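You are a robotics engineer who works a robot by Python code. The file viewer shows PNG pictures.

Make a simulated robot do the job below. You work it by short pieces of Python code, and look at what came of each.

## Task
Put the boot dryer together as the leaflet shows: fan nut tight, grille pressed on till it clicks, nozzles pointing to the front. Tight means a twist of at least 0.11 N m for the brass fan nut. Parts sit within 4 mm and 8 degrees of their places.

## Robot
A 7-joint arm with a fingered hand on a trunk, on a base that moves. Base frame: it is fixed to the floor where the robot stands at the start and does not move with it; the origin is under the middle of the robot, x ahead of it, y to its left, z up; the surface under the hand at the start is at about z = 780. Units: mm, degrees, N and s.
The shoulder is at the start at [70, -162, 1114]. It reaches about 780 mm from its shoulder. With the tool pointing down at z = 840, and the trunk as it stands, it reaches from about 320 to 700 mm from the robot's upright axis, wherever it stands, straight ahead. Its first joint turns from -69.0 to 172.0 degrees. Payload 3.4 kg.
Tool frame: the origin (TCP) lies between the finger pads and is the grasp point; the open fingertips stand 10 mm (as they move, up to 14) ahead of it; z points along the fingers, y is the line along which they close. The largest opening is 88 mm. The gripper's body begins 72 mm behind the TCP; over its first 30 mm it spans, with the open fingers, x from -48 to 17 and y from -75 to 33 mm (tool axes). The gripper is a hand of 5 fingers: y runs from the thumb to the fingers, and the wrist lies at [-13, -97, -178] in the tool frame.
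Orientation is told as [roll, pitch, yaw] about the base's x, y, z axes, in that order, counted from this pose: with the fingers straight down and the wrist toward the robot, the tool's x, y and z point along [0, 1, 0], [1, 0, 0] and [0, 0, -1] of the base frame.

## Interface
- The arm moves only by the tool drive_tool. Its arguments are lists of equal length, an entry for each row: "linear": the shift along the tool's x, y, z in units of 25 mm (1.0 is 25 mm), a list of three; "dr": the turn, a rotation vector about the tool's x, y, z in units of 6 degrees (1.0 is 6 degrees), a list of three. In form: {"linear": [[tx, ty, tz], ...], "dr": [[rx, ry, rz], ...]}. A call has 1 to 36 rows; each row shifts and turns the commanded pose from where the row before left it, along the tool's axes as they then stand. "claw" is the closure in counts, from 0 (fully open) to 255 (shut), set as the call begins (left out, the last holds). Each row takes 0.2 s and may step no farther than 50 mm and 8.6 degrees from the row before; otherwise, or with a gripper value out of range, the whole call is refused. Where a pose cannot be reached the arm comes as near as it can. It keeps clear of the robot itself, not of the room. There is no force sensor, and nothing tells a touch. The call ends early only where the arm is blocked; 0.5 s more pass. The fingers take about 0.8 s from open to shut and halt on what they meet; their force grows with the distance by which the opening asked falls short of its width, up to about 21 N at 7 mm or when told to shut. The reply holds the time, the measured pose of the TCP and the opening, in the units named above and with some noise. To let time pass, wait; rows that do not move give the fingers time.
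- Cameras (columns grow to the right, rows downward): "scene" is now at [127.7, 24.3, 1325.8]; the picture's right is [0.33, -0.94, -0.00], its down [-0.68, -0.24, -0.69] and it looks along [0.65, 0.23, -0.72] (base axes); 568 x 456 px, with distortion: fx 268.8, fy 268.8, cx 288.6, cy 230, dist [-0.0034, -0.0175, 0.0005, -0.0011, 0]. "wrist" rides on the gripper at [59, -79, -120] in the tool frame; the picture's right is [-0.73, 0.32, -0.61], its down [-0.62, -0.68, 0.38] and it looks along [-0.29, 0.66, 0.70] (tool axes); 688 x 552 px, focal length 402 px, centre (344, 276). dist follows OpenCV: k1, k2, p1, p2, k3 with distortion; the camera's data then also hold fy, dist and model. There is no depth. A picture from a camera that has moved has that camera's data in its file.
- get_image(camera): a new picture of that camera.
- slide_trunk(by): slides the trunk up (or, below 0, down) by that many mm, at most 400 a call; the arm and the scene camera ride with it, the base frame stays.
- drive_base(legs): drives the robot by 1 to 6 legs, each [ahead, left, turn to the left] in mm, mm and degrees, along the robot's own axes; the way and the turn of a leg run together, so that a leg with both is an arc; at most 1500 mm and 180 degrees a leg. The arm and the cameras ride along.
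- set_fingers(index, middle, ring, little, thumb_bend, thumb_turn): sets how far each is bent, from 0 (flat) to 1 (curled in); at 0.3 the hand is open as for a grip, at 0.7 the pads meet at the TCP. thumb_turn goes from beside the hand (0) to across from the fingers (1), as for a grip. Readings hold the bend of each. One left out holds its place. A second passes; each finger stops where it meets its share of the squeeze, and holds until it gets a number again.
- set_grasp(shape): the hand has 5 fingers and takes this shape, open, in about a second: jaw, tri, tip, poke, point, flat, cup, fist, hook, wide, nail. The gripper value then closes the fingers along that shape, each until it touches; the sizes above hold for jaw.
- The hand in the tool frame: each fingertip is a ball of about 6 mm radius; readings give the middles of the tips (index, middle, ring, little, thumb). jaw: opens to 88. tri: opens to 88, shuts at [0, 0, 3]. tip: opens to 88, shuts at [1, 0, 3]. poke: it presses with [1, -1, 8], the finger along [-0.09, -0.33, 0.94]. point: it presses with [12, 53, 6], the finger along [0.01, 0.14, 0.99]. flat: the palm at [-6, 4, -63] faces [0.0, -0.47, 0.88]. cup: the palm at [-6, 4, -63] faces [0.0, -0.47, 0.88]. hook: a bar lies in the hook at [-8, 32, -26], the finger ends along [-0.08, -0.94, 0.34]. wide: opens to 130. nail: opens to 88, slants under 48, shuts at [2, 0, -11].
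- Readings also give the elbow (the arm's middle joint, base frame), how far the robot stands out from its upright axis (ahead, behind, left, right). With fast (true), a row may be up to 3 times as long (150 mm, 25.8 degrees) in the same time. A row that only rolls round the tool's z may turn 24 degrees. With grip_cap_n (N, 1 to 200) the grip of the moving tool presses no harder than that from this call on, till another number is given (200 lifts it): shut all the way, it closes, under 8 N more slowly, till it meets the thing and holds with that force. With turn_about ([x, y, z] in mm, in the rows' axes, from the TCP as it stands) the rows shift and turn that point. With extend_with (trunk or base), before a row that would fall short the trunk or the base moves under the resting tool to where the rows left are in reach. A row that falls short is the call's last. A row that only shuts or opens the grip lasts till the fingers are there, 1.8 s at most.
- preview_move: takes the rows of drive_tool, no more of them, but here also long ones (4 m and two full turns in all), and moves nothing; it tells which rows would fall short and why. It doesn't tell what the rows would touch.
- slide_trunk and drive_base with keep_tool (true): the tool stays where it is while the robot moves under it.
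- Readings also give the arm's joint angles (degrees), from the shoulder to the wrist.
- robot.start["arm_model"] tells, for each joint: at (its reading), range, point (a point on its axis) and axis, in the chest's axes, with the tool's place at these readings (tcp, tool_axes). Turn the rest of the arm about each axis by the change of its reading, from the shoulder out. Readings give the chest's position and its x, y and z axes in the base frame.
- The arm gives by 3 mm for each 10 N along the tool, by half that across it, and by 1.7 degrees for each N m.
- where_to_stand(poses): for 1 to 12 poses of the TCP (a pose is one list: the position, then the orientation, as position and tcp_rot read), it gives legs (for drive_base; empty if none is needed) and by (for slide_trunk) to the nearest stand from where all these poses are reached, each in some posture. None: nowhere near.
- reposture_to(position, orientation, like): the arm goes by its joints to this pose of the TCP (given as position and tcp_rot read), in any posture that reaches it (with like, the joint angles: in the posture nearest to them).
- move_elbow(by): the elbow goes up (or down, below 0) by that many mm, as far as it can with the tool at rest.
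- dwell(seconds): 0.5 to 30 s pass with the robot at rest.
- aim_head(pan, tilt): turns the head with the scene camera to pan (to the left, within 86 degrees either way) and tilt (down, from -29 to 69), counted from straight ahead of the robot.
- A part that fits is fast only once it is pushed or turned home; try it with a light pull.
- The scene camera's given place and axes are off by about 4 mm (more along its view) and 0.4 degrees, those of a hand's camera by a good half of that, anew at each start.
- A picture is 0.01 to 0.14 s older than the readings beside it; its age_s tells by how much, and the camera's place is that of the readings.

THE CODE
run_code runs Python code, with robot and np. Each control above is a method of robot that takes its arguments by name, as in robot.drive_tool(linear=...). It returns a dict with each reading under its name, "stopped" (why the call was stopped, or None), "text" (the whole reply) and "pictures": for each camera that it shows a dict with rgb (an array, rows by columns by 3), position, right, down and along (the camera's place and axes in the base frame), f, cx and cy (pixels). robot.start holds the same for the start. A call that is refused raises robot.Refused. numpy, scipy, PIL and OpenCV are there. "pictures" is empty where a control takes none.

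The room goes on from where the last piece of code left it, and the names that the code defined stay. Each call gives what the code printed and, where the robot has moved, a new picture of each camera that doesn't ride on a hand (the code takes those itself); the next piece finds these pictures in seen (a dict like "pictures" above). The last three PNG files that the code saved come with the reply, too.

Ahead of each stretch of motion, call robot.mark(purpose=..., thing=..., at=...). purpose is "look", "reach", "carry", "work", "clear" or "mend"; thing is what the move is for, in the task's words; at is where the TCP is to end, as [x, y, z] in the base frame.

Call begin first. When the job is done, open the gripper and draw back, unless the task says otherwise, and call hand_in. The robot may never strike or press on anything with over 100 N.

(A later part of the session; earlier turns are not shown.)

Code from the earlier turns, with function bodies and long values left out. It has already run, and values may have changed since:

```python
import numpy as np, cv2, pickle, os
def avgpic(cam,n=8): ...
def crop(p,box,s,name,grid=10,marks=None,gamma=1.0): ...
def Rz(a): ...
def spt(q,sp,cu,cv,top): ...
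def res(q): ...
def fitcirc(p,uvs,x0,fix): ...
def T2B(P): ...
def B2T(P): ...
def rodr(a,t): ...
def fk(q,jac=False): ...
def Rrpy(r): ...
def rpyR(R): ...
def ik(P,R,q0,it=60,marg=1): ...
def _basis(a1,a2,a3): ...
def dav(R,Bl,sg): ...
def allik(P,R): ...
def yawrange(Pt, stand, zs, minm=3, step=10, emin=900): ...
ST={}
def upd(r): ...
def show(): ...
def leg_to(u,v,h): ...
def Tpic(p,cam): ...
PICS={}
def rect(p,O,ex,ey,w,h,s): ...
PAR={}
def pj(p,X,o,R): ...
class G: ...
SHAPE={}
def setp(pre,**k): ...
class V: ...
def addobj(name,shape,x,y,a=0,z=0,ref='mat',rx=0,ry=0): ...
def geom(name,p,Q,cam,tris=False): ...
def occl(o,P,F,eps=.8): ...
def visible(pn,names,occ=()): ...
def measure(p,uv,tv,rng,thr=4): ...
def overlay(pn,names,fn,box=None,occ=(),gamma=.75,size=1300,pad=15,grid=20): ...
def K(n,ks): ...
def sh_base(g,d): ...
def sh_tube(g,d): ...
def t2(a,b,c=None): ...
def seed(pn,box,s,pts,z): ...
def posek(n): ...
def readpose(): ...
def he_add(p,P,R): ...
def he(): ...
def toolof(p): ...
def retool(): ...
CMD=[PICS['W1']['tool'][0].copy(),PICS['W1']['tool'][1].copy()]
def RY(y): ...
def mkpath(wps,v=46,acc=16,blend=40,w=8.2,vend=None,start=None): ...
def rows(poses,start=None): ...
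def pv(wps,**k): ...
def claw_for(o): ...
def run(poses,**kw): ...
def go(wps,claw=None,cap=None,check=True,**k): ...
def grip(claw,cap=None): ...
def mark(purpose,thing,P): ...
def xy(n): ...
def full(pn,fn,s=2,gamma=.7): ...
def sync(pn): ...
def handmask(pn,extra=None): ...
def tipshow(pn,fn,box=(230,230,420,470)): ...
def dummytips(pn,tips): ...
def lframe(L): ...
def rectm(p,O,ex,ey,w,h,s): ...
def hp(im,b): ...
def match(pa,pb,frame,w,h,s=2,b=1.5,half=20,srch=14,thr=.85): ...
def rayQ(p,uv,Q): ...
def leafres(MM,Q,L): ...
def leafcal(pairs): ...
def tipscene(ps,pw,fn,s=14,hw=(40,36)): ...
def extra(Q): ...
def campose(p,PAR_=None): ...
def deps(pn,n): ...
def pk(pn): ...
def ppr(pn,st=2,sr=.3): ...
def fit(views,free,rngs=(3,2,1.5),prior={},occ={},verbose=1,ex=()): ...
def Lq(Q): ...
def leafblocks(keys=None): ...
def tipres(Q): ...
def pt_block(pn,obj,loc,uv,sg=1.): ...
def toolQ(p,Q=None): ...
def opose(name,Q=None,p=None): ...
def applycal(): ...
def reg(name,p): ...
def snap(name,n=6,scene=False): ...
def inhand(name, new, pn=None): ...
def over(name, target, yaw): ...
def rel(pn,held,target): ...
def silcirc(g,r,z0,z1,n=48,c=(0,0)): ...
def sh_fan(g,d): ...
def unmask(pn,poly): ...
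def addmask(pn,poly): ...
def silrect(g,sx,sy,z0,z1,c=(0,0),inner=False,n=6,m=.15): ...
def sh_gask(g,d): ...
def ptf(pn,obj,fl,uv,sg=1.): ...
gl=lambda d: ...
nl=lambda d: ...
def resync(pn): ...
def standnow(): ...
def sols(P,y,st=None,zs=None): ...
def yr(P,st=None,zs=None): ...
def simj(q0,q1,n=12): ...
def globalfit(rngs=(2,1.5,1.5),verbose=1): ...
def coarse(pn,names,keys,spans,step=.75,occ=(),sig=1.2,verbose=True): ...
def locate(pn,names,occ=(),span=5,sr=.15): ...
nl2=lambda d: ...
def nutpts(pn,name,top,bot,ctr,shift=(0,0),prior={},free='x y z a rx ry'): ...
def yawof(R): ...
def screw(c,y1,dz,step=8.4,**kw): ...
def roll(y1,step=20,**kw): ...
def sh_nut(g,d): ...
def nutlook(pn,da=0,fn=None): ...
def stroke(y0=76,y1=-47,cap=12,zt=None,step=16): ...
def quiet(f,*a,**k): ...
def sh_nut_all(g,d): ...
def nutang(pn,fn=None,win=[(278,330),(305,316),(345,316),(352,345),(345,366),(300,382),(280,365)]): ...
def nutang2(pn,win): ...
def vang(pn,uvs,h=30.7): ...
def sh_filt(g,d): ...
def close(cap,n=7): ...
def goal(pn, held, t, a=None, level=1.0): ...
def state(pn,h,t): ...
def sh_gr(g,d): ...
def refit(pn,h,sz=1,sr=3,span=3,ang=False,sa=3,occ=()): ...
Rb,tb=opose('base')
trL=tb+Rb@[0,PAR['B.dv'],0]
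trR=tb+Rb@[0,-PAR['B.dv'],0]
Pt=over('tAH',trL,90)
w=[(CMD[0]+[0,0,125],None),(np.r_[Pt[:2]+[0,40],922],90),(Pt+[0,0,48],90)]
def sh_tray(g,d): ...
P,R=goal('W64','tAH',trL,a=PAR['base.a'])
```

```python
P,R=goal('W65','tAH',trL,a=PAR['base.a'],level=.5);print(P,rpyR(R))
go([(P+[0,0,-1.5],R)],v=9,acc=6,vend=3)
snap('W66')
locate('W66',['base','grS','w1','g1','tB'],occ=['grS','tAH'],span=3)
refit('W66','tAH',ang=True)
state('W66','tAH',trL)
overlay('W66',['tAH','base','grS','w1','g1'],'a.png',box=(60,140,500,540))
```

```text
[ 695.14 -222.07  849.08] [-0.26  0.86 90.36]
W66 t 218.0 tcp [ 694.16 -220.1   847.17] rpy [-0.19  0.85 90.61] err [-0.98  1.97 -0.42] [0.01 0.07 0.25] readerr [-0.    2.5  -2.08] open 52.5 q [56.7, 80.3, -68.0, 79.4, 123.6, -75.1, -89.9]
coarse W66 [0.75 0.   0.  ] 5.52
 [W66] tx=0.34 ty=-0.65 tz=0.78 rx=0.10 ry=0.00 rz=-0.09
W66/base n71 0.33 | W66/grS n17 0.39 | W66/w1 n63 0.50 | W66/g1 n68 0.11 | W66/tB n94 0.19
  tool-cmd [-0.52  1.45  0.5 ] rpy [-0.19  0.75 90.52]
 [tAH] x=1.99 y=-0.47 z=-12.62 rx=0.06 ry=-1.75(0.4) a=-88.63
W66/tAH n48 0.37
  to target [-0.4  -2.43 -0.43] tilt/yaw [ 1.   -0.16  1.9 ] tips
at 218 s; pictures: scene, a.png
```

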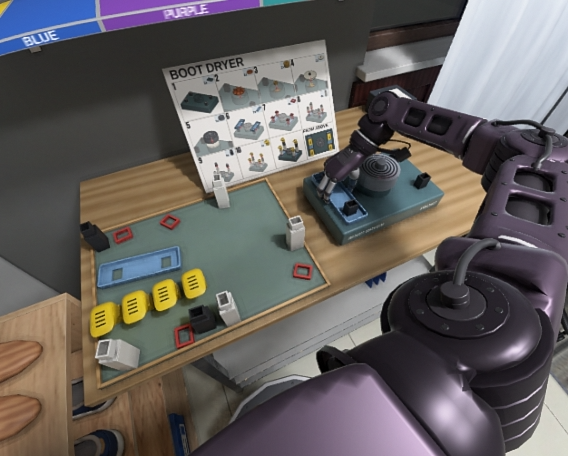

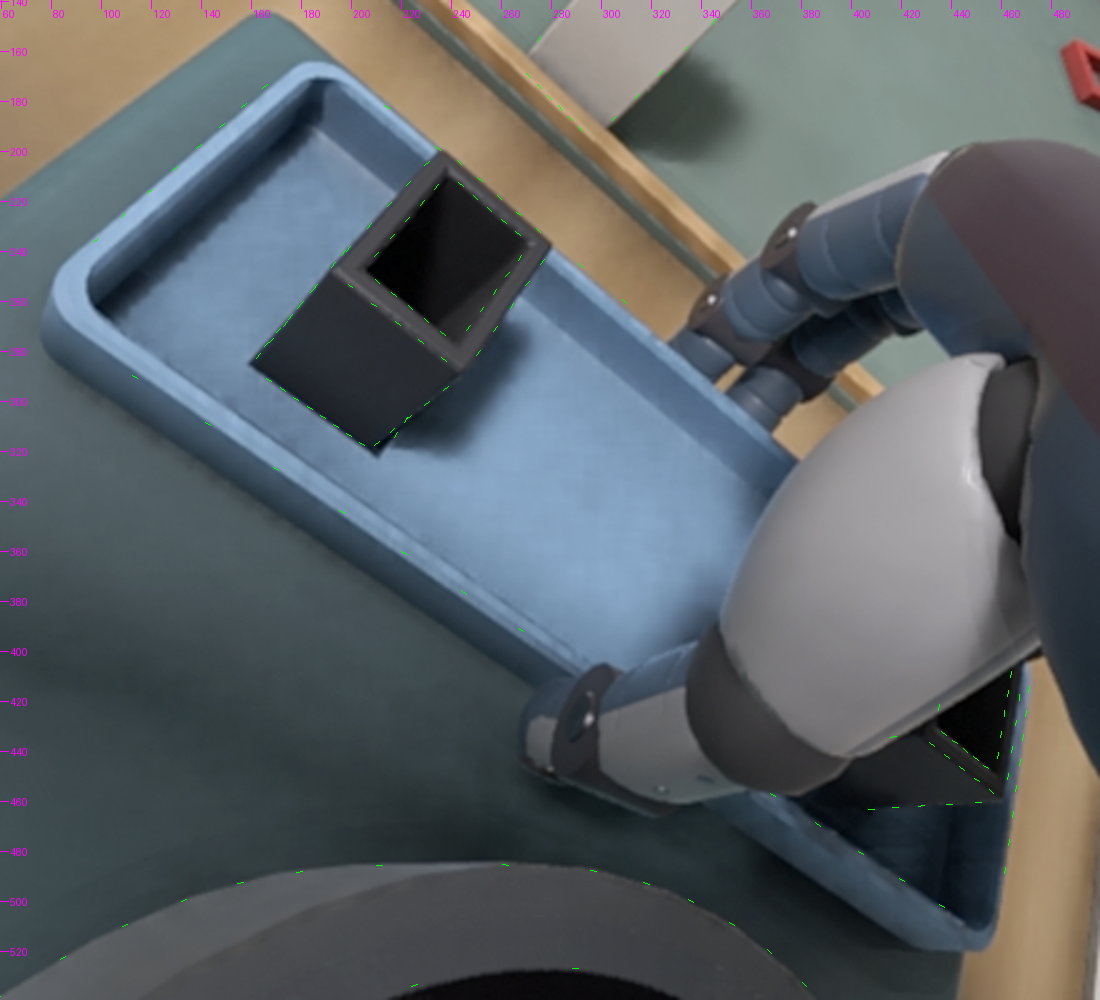

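```python
addobj('tAS','Tr',0,PAR['B.dv'],0,0,ref='base')
st,zs=standnow();print(st,zs)
print(' '*16+'-180      -90       0         90')
for nm,P in[('trR847',np.r_[trR[:2],847]),('trR900',np.r_[trR[:2],900]),('trR930',np.r_[trR[:2],930]),('tB',np.r_[xy('tB')[:2],799])]:
    for z in(zs,zs+40,zs+85):
        print('%-8s %4.0f'%(nm,z),yr(P,st,z).split('   ')[1])
for y in(-90,-95):
  for z in(zs,zs+40,zs+85):
    for h in(847,895,925):
        Q,E,m=sols(np.r_[trR[:2],h],y,st,z);k=Q[:,5]<0
        if k.any():
            j=np.argmax(m[k]);print(y,z,h,k.sum(),Q[k][j].round(),m[k][j].round(1))
        else: print(y,z,h,'none')
print(robot.start['arm_model'])
```

```text
(np.float64(223.83234086194497), np.float64(97.68676053725027), 11.299999999999999) 1117.3
                -180      -90       0         90
trR847   1117 ........#|#########|#####....|.........
trR847   1157 ......###|#########|#####....|.........
trR847   1202 ....#####|#####.#..|####.....|.........
trR900   1117 .........|.########|#####....|.........
trR900   1157 .........|..#######|#####....|.........
trR900   1202 ......###|#########|#####....|.........
trR930   1117 .........|.########|#####....|.........
trR930   1157 .........|.########|#####....|.........
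trR930   1202 ........#|#########|#####....|.........
tB       1117 .........|....#####|#########|######...
tB       1157 .........|....#####|#########|#####....
tB       1202 .........|....#####|#########|####.....
-90 1117.3 847 1 [ 114.   84. -136.   81.   58.  -76.  109.] 4.7
-90 1117.3 895 none
-90 1117.3 925 none
-90 1157.3 847 5 [  97.   81. -128.   78.   59.  -70.  113.] 11.1
-90 1157.3 895 1 [ 121.   84. -143.   82.   59.  -77.  108.] 4.0
-90 1157.3 925 none
-90 1202.3 847 9 [  82.   77. -120.   73.   59.  -63.  116.] 17.7
-90 1202.3 895 4 [  99.   81. -130.   78.   59.  -70.  112.] 10.9
-90 1202.3 925 2 [ 107.   84. -130.   81.   58.  -76.  109.] 5.3
-95 1117.3 847 none
-95 1117.3 895 none
-95 1117.3 925 none
-95 1157.3 847 4 [  94.   80. -124.   76.   61.  -73.  115.] 8.4
-95 1157.3 895 none
-95 1157.3 925 none
-95 1202.3 847 8 [  89.   74. -131.   70.   65.  -63.  120.] 16.5
-95 1202.3 895 4 [  96.   80. -125.   76.   61.  -73.  115.] 8.1
-95 1202.3 925 2 [ 115.   81. -142.   79.   63.  -75.  114.] 4.6
{'at': [88.93, 50.41, -70.65, 94.07, -114.26, 80.88, -138.48], 'range': [[-66.0, 170.0], [-23.0, 147.0], [-147.0, 147.0], [2.0, 144.0], [-164.0, 164.0], [-81.0, 81.0], [-172.0, 172.0]], 'point': [[69.0, -93.0, 0.2], [69.0, -159.6, 0.4], [128.0, -231.0, -0.6], [286.7, -380.5, 6.4], [363.6, -346.5, 33.2], [485.4, -230.2, 89.5], [518.5, -230.4, 45.6]], 'axis': [[0.0, -1.0, 0.0019], [-0.0177, -0.0019, -0.9998], [0.6371, -0.7707, -0.0099], [-0.2385, -0.2093, 0.9483], [0.6858, 0.655, 0.3171], [-0.5288, 0.7479, -0.4013], [0.6024, -0.0023, -0.7982]], 'slides': [False, False, False, False, False, False, False], 'tcp': [582.4, -218.1, -88.3], 'tool_axes': [[0.0004, 1.0, -0.0026], [1.0, -0.0004, 0.0007], [0.0007, -0.0026, -1.0]]}
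at 218 s; pictures: none, as the robot has not moved
```

```python
import time
print({a:round(b,2) for a,b in PAR.items() if a.startswith('Fi.')})
SP={k:tb+Rb@[i*PAR['B.du'],j*PAR['B.dv'],0] for k,(i,j) in dict(FL=(-1,1),BL=(1,1),FR=(-1,-1),BR=(1,-1)).items()}
def marg(P,y,st,z):
    Q,E,m=sols(P,y,st,z);k=Q[:,5]<0
    return m[k].max() if k.any() else 0
T_=[('g1',xy('g1'),798,-35.6),('g1',xy('g1'),798,144.4),('g2',xy('g2'),798,84.8),('g3',xy('g3'),798,-53.2),('g3',xy('g3'),798,126.8),('g4',xy('g4'),798,6.6),
('w1',xy('w1'),850,-5),('w1',xy('w1'),850,85),('w2',xy('w2'),850,86.7),('w3',xy('w3'),850,73.2),('w4',xy('w4'),850,77.8),('w4',xy('w4'),850,-12.2),('k1',xy('k1'),832,-4.6),('k1',xy('k1'),832,85.4),('k2',xy('k2'),832,4.9),('k2',xy('k2'),832,94.9),
('n1',[617,149],835,0),('n2',[617,205],835,0),('n4',[617,314],835,0),('n1',[617,149],930,0),('n4',[617,314],930,0)]
for k in SP:
    for h in(850,940,1000,1050): T_.append((k,SP[k],h,0))
for k in('BL','FL'):
    for h in(910,990): T_.append((k,SP[k],h,90))
t0=time.time()
for nm,P,h,y in T_:
    print('%-3s %4d %6.1f'%(nm,h,y),' '.join('%3.0f'%marg(np.r_[P[:2],h],y,st,z) for z in(1060,1114,1160,1200,1250,1300)))
print(time.time()-t0)
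```

```text
{'Fi.r': 43.31, 'Fi.t': 8.69, 'Fi.rk': 6.45, 'Fi.hk': 10.29}
g1   798  -35.6   0   0   0   0   0   0
g1   798  144.4  11  17  20  24  26  28
g2   798   84.8  11  16  22  28  37  47
g3   798  -53.2   6   7   9   0   0   0
g3   798  126.8   0   0   0   0   0   0
g4   798    6.6  23  23  20  14   0   0
w1   850   -5.0   0   2   7  12  19  21
w1   850   85.0  23  31  35  39  46  45
w2   850   86.7   0   3   8  13  21  30
w3   850   73.2  20  23  27  31  34  36
w4   850   77.8  28  30  31  32  30   0
w4   850  -12.2  19  21  23  25  28  32
k1   832   -4.6   0   0   0   0   0   0
k1   832   85.4   5   9  14  19  27  37
k2   832    4.9  15  13   8   0   0   0
k2   832   94.9   0   0   0   0   0   0
n1   835    0.0   9   8   5   4   4   6
n2   835    0.0  16  12  10   8   7   7
n4   835    0.0  10   8   8   8   8   8
n1   930    0.0   9   8   9   8   6   4
n4   930    0.0  13  11  10   9   8   8
FL   850    0.0  14  16  20  25  14  41
FL   940    0.0  14  13  14  16  20  26
FL  1000    0.0  19  15  13  13  15  19
FL  1050    0.0  23  18  15  13  13  15
BL   850    0.0  28  37  41  45  52  59
BL   940    0.0  31  24  29  37  41  46
BL  1000    0.0  29  34  26   0  32  40
BL  1050    0.0  23  30  34  25   0  32
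FR   850    0.0  37  40  34  19   6  24
FR   940    0.0  32  35  37  40  34  13
FR  1000    0.0  26  31  34  36  39  38
FR  1050    0.0  22  27  30  33  36  39
BR   850    0.0  36  41  45  45  32   0
BR   940    0.0  28  34   0  41  45  44
BR  1000    0.0   8  25  33  34  40  44
BR  1050    0.0   5   9  24  31  34  40
BL   910   90.0   0   5   8  11  11  10
BL   990   90.0   0   0   0   5   9  11
FL   910   90.0  10  13  12  16  23  25
FL   990   90.0   3   8  12  14  13  20
0.46912360191345215
at 218 s; pictures: none, as the robot has not moved
```

```python
resync('W66')
mark('clear','blue tray',CMD[0]+[0,0,85])
run([(CMD[0].copy(),CMD[1].copy())]*2,claw=claw_for(66),grip_cap_n=200);print(ST['opening'],ST['fingertips'])
z0=ST['position'][2];c0=ST['chest position'][2]
r=upd(robot.slide_trunk(by=85));print(r['text'][:600])
CMD[0]=CMD[0]+[0,0,85]
snap('W67')
locate('W67',['base','grS','w1','g1','tB','w2'],occ=['grS','tAS'],span=4)
fit({'W67':['tAS']},K('tAS','x y z a'),rngs=(3,2,1.5),occ={'W67':['base','grS']})
overlay('W67',['tAS','base','grS','w1','g1'],'a.png',box=(0,0,688,552))
```

```text
68.4 [[7.4, 39.0, 4.0], [-7.7, 39.7, 3.4], [-20.9, -6.6, -47.1], [-31.2, -6.1, -53.1], [0.0, -40.3, 3.4]]
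time: 221.1
position: [727.1, -52.4, 932.3]
tcp_rot: [-0.1, 0.7, 103.6]
opening: 68.4
shape: tri
bend: [0.4, 0.4, 0.95, 0.96, 0.39, 0.99]
fingertips: [[7.4, 39.0, 4.0], [-7.7, 39.7, 3.4], [-21.6, -6.2, -45.7], [-30.4, -7.3, -52.3], [0.0, -40.3, 3.4]]
joint angles: [59.6, 80.6, -72.0, 79.6, 124.5, -74.0, -90.0]
elbow: [514.8, -213.4, 1170.8]
trunk travel left (down, up): [-688.0, 252.0]
robot x, y, heading: [196.2, 149.7, 24.7]
stands out: [457.0, 261.0, 261.0, 555.0]
chest position: [194.8, 147.1, 1201.9]
chest axes: [[0.9095, 0.4158, -0.0004], [-0.4158, 0.9095, 0.0027], [0.0015, -0.0023, 1.0]
W67 t 221.1 tcp [ 695.1  -220.67  930.76] rpy [-0.14  0.68 90.21] err [ 0.47 -0.05 -2.33] [ 0.19  0.12 -0.16] readerr [ 0.54  1.14 -0.79] open 68.4 q [59.6, 80.6, -72.0, 79.6, 124.5, -74.0, -90.0]
coarse W67 [-0.25  0.5   0.5 ] 5.78
 [W67] tx=-0.87 ty=0.24 tz=0.50 rx=-0.01 ry=-0.10 rz=-0.12
W67/base n52 0.40 | W67/grS n31 0.22 | W67/w1 n66 0.40 | W67/g1 n71 0.07 | W67/tB n104 0.17 | W67/w2 n31 0.56
  tool-cmd [-0.04  0.04 -1.75] rpy [-0.24  0.69 90.09]
 [tAS] x=0.22 y=105.29 z=-0.12(0.3) a=0.45
W67/tAS n57 0.11
at 221 s; pictures: scene, a.png
```

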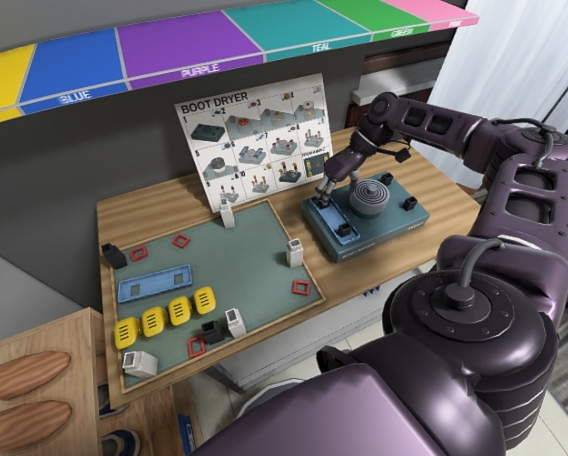

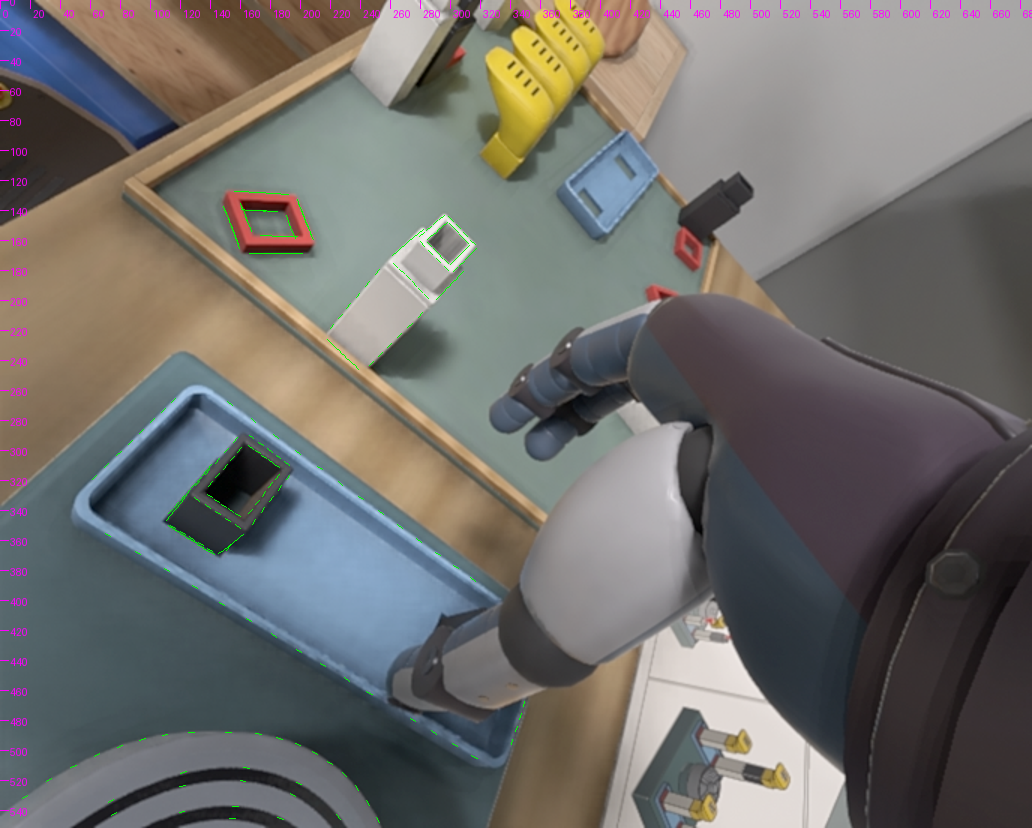

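```python
resync('W67')
yB=PAR['tB.a']-90;PB=np.r_[xy('tB')[:2],799.2]
w=[(np.r_[PB[:2]+[0,-60],915],yB+10),(PB+[0,0,45],yB)]
pv(w)
mark('reach','blue tray',PB)
go(w)
snap('W68')
locate('W68',['tB','g3','g4','w4'],span=5)
overlay('W68',['tB','g3','g4','w4'],'a.png',box=(0,0,688,552))
```

```text
16 rows: every row is in reach
fingertips at the last pose, as now bent (base frame): [[692.0, 426.0, 839.0], [693.0, 411.0, 840.0], [649.0, 394.0, 889.0], [649.0, 385.0, 895.0], [613.0, 412.0, 840.0]]
W68 t 224.7 tcp [733.22 252.22 843.73] rpy [ 0.02 -0.08 -8.19] err [ 2.07  0.38 -0.47] [ 0.01 -0.09  0.  ] readerr [ 1.4   2.32 -1.6 ] open 68.4 q [82.9, 2.5, -117.9, 82.4, 48.1, -74.0, 117.0]
coarse W68 [-1.25  1.    1.  ] 5.94
 [W68] tx=-0.78 ty=2.18(0.4) tz=0.76(0.4) rx=-0.08 ry=0.05 rz=-0.48
W68/tB n68 0.21 | W68/g3 n1 0.03 | W68/g4 n63 0.17
  tool-cmd [0.61 1.81 0.32] rpy [-0.06 -0.05 -8.67]
at 225 s; pictures: scene, a.png
```

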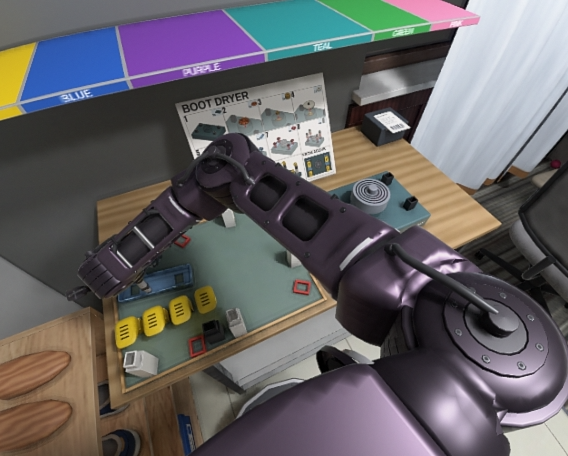

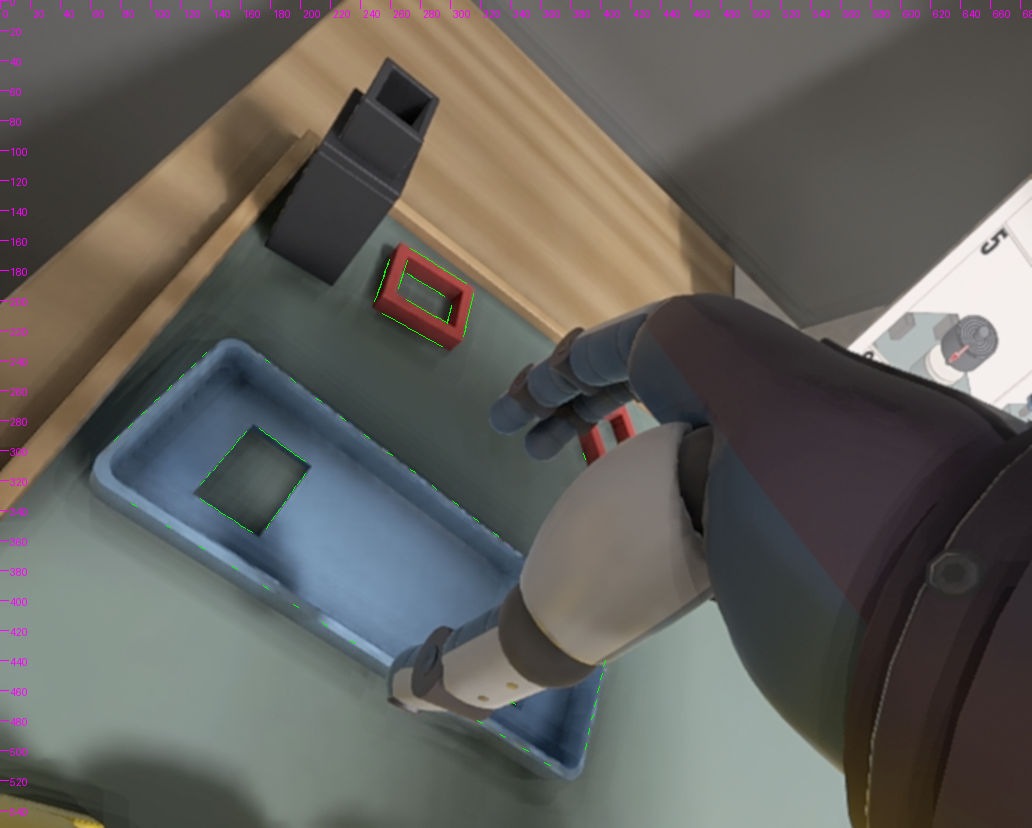

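```python
locate('W68',['tB','g4','k2'],span=2)
resync('W68')
go([(PB,yB+.3)],v=16,acc=10,vend=5)
close(10)
snap('W69')
locate('W69',['g4','k2'],span=3)
inhand('tB','tBH','W69')
refit('W69','tBH',ang=True)
overlay('W69',['tBH','g4','k2'],'a.png',box=(0,0,688,552))
print(opose('tBH',None,PICS['W69']))
```

```text
coarse W68 [-1.25  1.    1.  ] 5.72
 [W68] tx=-0.96 ty=1.83 tz=-0.47 rx=0.04 ry=-0.17 rz=-0.56
W68/tB n67 0.22 | W68/g4 n63 0.23 | W68/k2 n63 0.27
  tool-cmd [ 0.78  1.62 -0.78] rpy [ 0.09 -0.25 -8.75]
closed t 228.2 51.6 [[7.1, 30.3, 4.4], [-7.4, 30.5, 3.3], [-0.5, -34.1, 2.9]]
W69 t 228.2 tcp [730.12 250.16 799.89] rpy [ 0.06 -0.08 -8.11] err [-1.03 -1.68  0.69] [ 0.04 -0.09 -0.22] readerr [-0.9  -0.84  0.4 ] open 51.6 q [76.9, 1.3, -119.5, 76.9, 43.6, -71.0, 117.6]
coarse W69 [ 0.   -0.75  0.  ] 5.97
 [W69] tx=1.32(0.4) ty=-0.01(0.4) tz=-0.97(0.3) rx=-0.14 ry=-0.03 rz=-0.11
W69/g4 n62 0.20 | W69/k2 n30 0.15
  tool-cmd [ 0.22 -2.11 -0.07] rpy [-0.08 -0.13 -8.21]
tBH [ -0.55   2.07 -12.48] 90.02667804643683
 [tBH] x=-1.22 y=1.04 z=-12.85 rx=-0.33 ry=-0.12 a=89.11
W69/tBH n74 0.08
(array([[ 0.16, -0.99, -0.  ],
       [ 0.99,  0.16,  0.01],
       [-0.01, -0.  ,  1.  ]]), array([730.34, 250.91, 786.28]))
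at 228 s; pictures: scene, a.png
```

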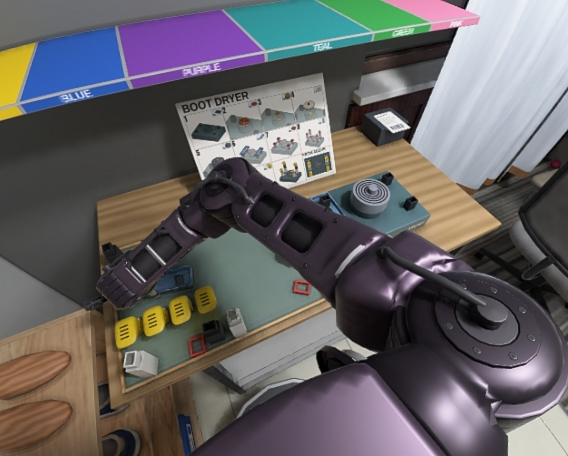

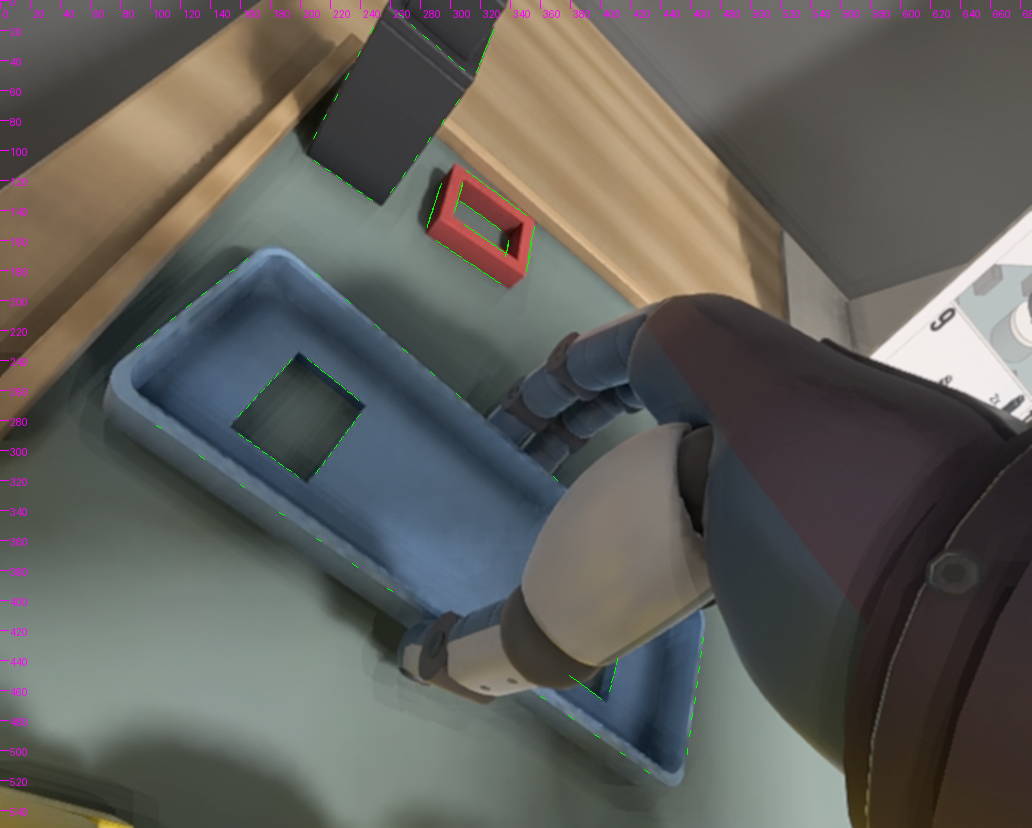

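```python
resync('W69')
yT=-90+(90-PAR['tBH.a'])+PAR['base.a']
Pt=over('tBH',trR,yT);print(Pt,yT)
w=[(CMD[0]+[0,-10,110],None),(np.array([705,-230,945]),-58),(np.r_[Pt[:2],942],-80),(Pt+[0,0,47],yT)]
r=pv(w,blend=30)
for p,R in mkpath(w,blend=30): print(p.round(),round(yawof(R)))
```

```text
[ 693.41 -432.51  847.86] -89.1884444929984
21 rows: would fall short: row 15 (row 15: joint 3, 6 at its end (1 is at the shoulder); short by 46.0 mm and 5.0 degrees; another posture of the arm reaches the last pose; with extend_with the robot looks for a place from which the rows are in reach)
fingertips at the last pose, as now bent (base frame): [[787.0, -286.0, 892.0], [774.0, -290.0, 893.0], [751.0, -258.0, 949.0], [742.0, -260.0, 954.0], [765.0, -226.0, 893.0]]
[731. 249. 810.] -8
[731. 246. 837.] -8
[731. 242. 879.] -8
[730. 223. 909.] -10
[728. 179. 914.] -14
[725. 134. 917.] -19
[723.  89. 921.] -24
[720.  44. 924.] -29
[718.  -1. 928.] -34
[715. -47. 931.] -38
[713. -92. 934.] -43
[ 710. -137.  938.] -48
[ 708. -182.  941.] -53
[ 705. -227.  944.] -58
[ 703. -272.  944.] -63
[ 700. -318.  944.] -68
[ 697. -363.  943.] -72
[ 695. -408.  942.] -77
[ 693. -432.  926.] -83
[ 693. -433.  904.] -88
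[ 693. -433.  895.] -89
at 228 s; pictures: scene
```

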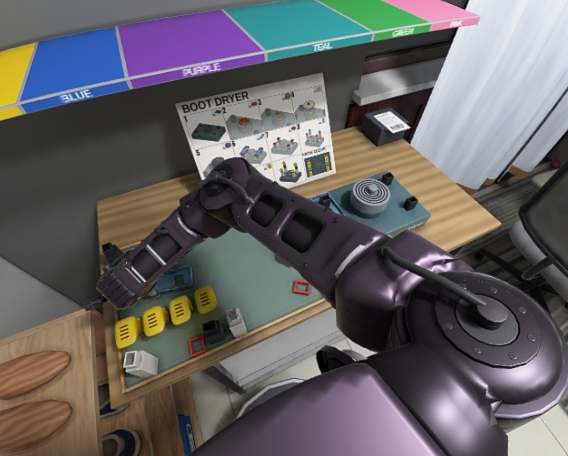

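```python
st,zs=standnow();print(zs)
for z in(zs,1240,1280,1320):
    print(z,[round(marg(np.r_[trR[:2],h],-89.2,st,z)) for h in(847,895,925)],[round(marg([700,v,944],y,st,z)) for v,y in((-100,-25),(-230,-35),(-330,-45),(-400,-60),(-432,-75))])
for ya,yb in((-30,-65),(-20,-60),(-35,-72)):
    w=[(CMD[0]+[0,-10,110],None),(np.array([705,-230,940]),ya),(np.r_[Pt[:2],938],yb),(Pt+[0,0,47],yT)]
    r=pv(w,blend=30)
```

```text
1200.3
1200.3 [18, 11, 6] [7, 0, 25, 23, 0]
1240 [24, 17, 12] [8, 14, 25, 23, 16]
1280 [30, 23, 18] [10, 19, 6, 26, 23]
1320 [35, 29, 24] [13, 23, 31, 32, 28]
23 rows: every row is in reach
fingertips at the last pose, as now bent (base frame): [[787.0, -286.0, 892.0], [774.0, -289.0, 893.0], [751.0, -258.0, 949.0], [743.0, -260.0, 954.0], [765.0, -226.0, 893.0]]
24 rows: every row is in reach
fingertips at the last pose, as now bent (base frame): [[787.0, -286.0, 893.0], [774.0, -289.0, 894.0], [751.0, -258.0, 950.0], [743.0, -260.0, 955.0], [765.0, -226.0, 894.0]]
22 rows: every row is in reach
fingertips at the last pose, as now bent (base frame): [[787.0, -286.0, 893.0], [774.0, -290.0, 894.0], [751.0, -258.0, 950.0], [742.0, -260.0, 955.0], [765.0, -226.0, 894.0]]
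at 228 s; pictures: scene
```

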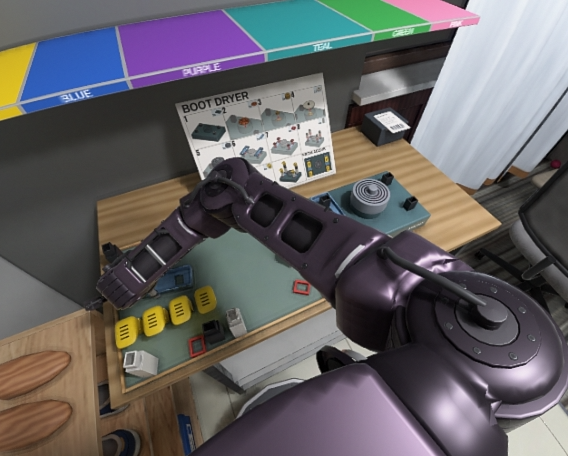

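```python
w=[(CMD[0]+[0,-10,110],None),(np.array([705,-230,942]),-30),(np.r_[Pt[:2],940],-68),(Pt+[0,0,47],yT)]
r=pv(w,blend=30)
assert 'every row' in r['text']
mark('carry','blue tray',Pt)
go(w,blend=30)
snap('W70')
locate('W70',['base','grS'],occ=['grS','tBH'],span=6)
refit('W70','tBH',ang=True,occ=[])
state('W70','tBH',trR)
overlay('W70',['tBH','base','grS'],'a.png',box=(0,0,688,552))
```

```text
23 rows: every row is in reach
fingertips at the last pose, as now bent (base frame): [[787.0, -286.0, 893.0], [774.0, -290.0, 894.0], [751.0, -258.0, 950.0], [742.0, -260.0, 955.0], [765.0, -226.0, 894.0]]
W70 t 233.8 tcp [ 694.63 -430.43  896.16] rpy [ -0.17  -0.46 -89.24] err [1.22 2.08 1.29] [-0.47  0.17 -0.05] readerr [-0.47  2.62  2.54] open 49.9 q [98.4, 82.6, -126.7, 80.2, 57.0, -71.9, 112.0]
coarse W70 [-0.75 -1.5   0.75] 4.38
 [W70] tx=-0.06(0.4) ty=-1.19(0.3) tz=1.36(0.3) rx=0.03 ry=0.08 rz=0.11
W70/base n24 0.11 | W70/grS n22 0.36
  tool-cmd [1.16 0.84 2.68] rpy [ -0.25  -0.43 -89.13]
 [tBH] x=-0.43 y=1.01 z=-13.67 rx=-0.26 ry=0.17 a=90.04
W70/tBH n66 0.11
  to target [ -1.07   0.06 -48.86] tilt/yaw [-0.26  0.5   0.9 ] tips
at 234 s; pictures: scene, a.png
```

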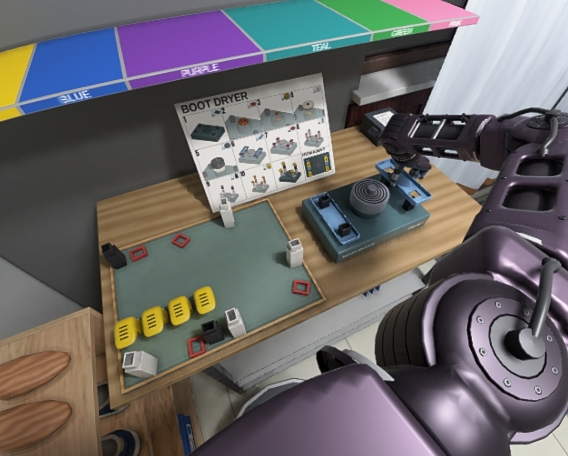

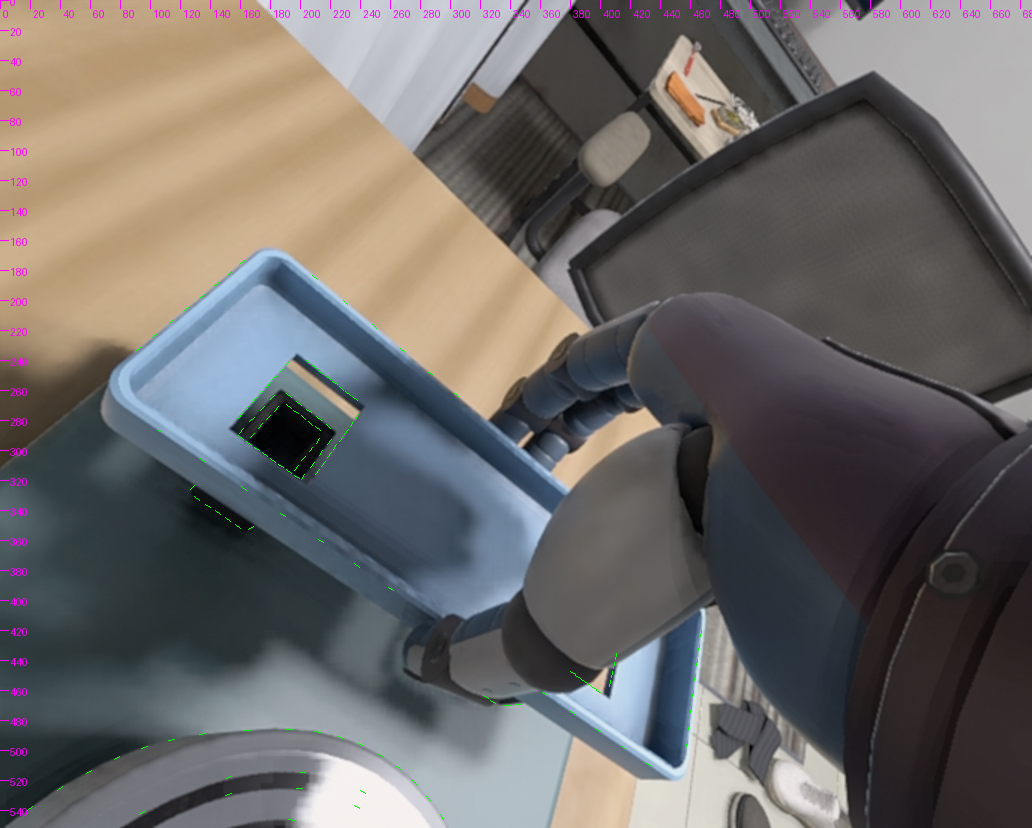

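```python
P,R=goal('W70','tBH',trR,a=PAR['base.a'],level=.7);print(P,rpyR(R))
go([(P+[0,0,38],R),(P+[0,0,25],R)],v=8,acc=5,blend=3)
snap('W71')
locate('W71',['base','grS'],occ=['grS','tBH'],span=3)
refit('W71','tBH',ang=True,occ=['base'],span=1.5)
state('W71','tBH',trR)
overlay('W71',['tBH','base','grS'],'a.png',box=(60,140,500,540))
```

```text
[ 692.25 -432.48  845.99] [  0.35   0.18 -90.17]
W71 t 235.1 tcp [ 691.93 -431.22  874.49] rpy [  0.52  -0.06 -90.22] err [-0.31  1.26  3.5 ] [-0.24 -0.17 -0.05] readerr [-0.04  2.56  3.31] open 49.9 q [94.3, 80.9, -127.6, 78.5, 57.8, -67.8, 115.7]
coarse W71 [0. 0. 0.] 5.42
 [W71] tx=-0.09(0.3) ty=-0.31 tz=-0.44(0.3) rx=0.09 ry=-0.05 rz=0.14
W71/base n44 0.39 | W71/grS n20 0.29
  tool-cmd [-0.11  1.    2.89] rpy [  0.57   0.02 -90.08]
 [tBH] x=-0.51 y=1.06 z=-13.50 rx=-0.81 ry=0.17 a=90.18
W71/tBH n47 0.16
  to target [  1.11  -0.31 -25.39] tilt/yaw [0.19 0.25 0.1 ] tips
at 235 s; pictures: scene, a.png
```

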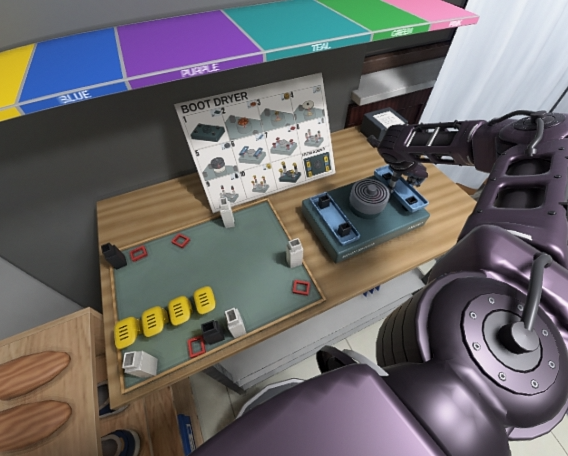

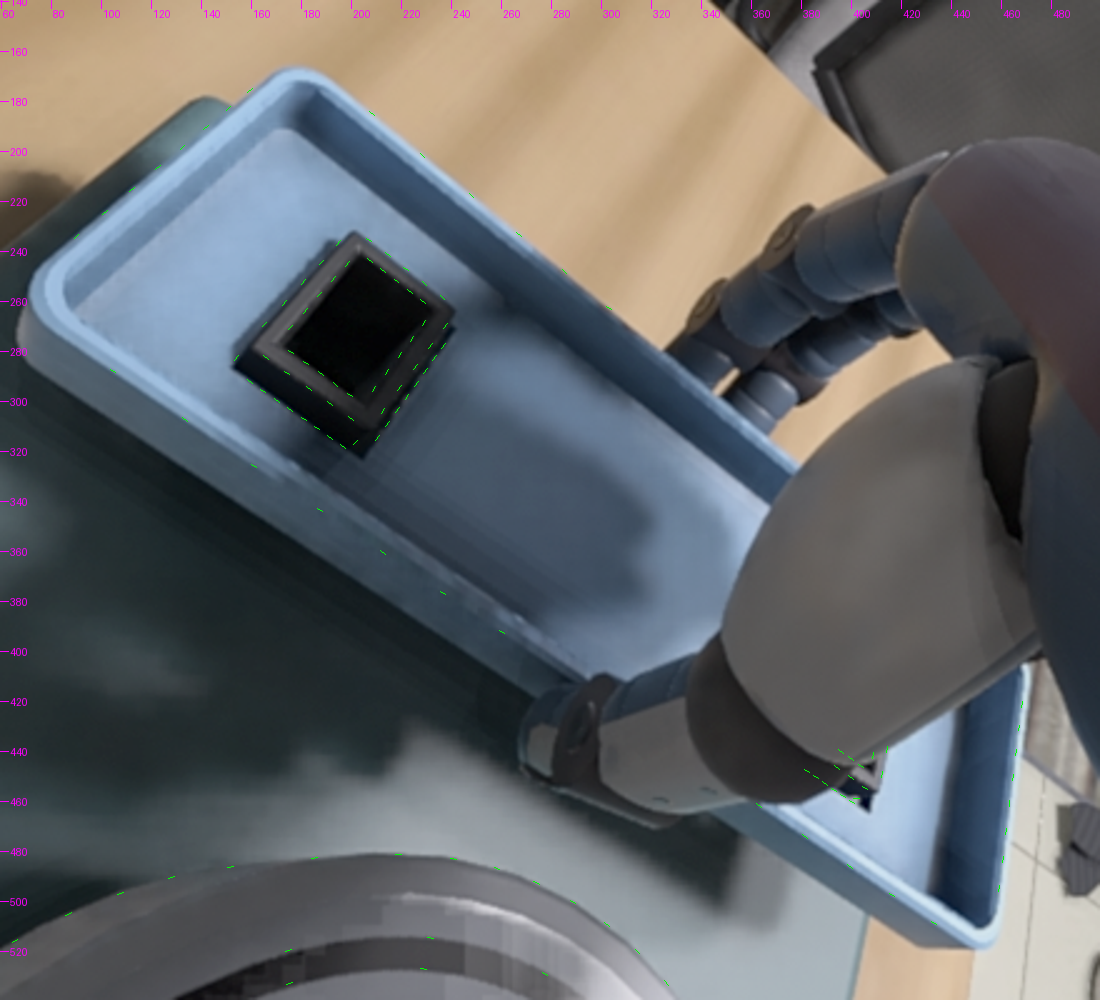

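```python
P,R=goal('W71','tBH',trR,a=PAR['base.a'],level=.5);print(P,rpyR(R))
go([(P+[0,0,-1.2],R)],v=9,acc=6,vend=3)
snap('W72')
locate('W72',['base','grS'],occ=['grS','tBH'],span=3)
refit('W72','tBH',ang=True,occ=['base'],span=.75,sa=1)
state('W72','tBH',trR)
overlay('W72',['tBH','base','grS'],'a.png',box=(60,140,500,540))
```

```text
[ 693.33 -432.76  845.61] [  0.48   0.08 -90.35]
W72 t 236.4 tcp [ 692.37 -431.39  848.36] rpy [  0.4   -0.17 -90.69] err [-0.96  1.37  3.96] [-0.26  0.08 -0.35] readerr [0.3  2.29 3.09] open 49.9 q [83.5, 77.9, -121.6, 74.3, 58.2, -64.0, 118.0]
coarse W72 [ 0.75  0.   -0.75] 5.71
 [W72] tx=0.14 ty=-0.21 tz=-0.48 rx=0.16 ry=-0.24 rz=0.26
W72/base n75 0.56 | W72/grS n18 0.58
  tool-cmd [0.04 1.23 3.02] rpy [  0.64  -0.01 -90.43]
 [tBH] x=-0.40 y=1.29 z=-13.04 rx=-0.26 ry=-0.21(0.3) a=90.51
W72/tBH n48 0.11
  to target [-0.37 -0.13  0.61] tilt/yaw [-0.23 -0.37  0.08] tips
at 236 s; pictures: scene, a.png
```

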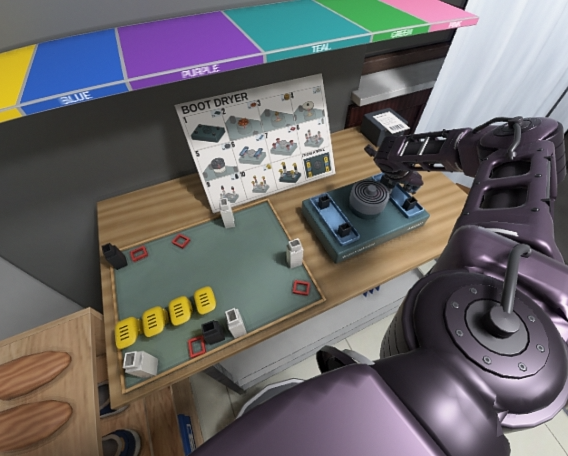

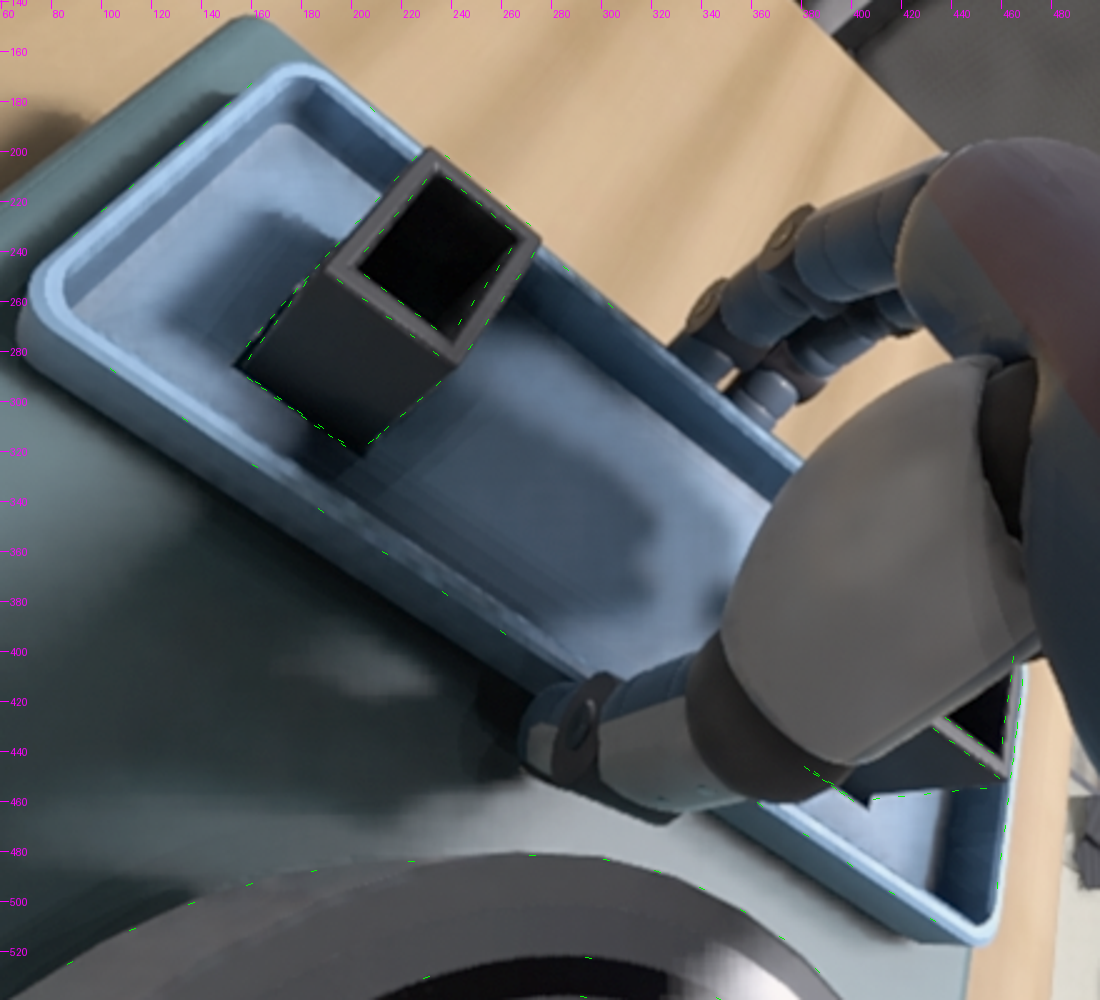

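```python
addobj('tBS','Tr',0,-PAR['B.dv'],0,0,ref='base')
crop(PICS['W67'],(70,0,400,180),4,'a.png',grid=10,gamma=.8)
sc=Tpic(avgpic('scene',10),'scene');reg('S2',sc);PICS['S2']['w']=.35;applycal()
crop(PICS['S2'],(105,275,275,395),7.5,'b.png',grid=10,gamma=.8)
crop(PICS['W68'],(150,20,440,330),3.5,'c.png',grid=10,gamma=.7)
print({k:round(v,2) for k,v in PAR.items() if k.startswith('S2.') or k.startswith('S1.')})
```

```text
{'S1.tx': 0.18, 'S1.ty': 0.14, 'S1.tz': 0.22, 'S1.rx': 0.01, 'S1.ry': 0.01, 'S1.rz': -0.02, 'S2.tx': 0.0, 'S2.ty': 0.0, 'S2.tz': 0.0, 'S2.rx': 0.0, 'S2.ry': 0.0, 'S2.rz': 0.0}
at 236 s; pictures: a.png, b.png, c.png
```

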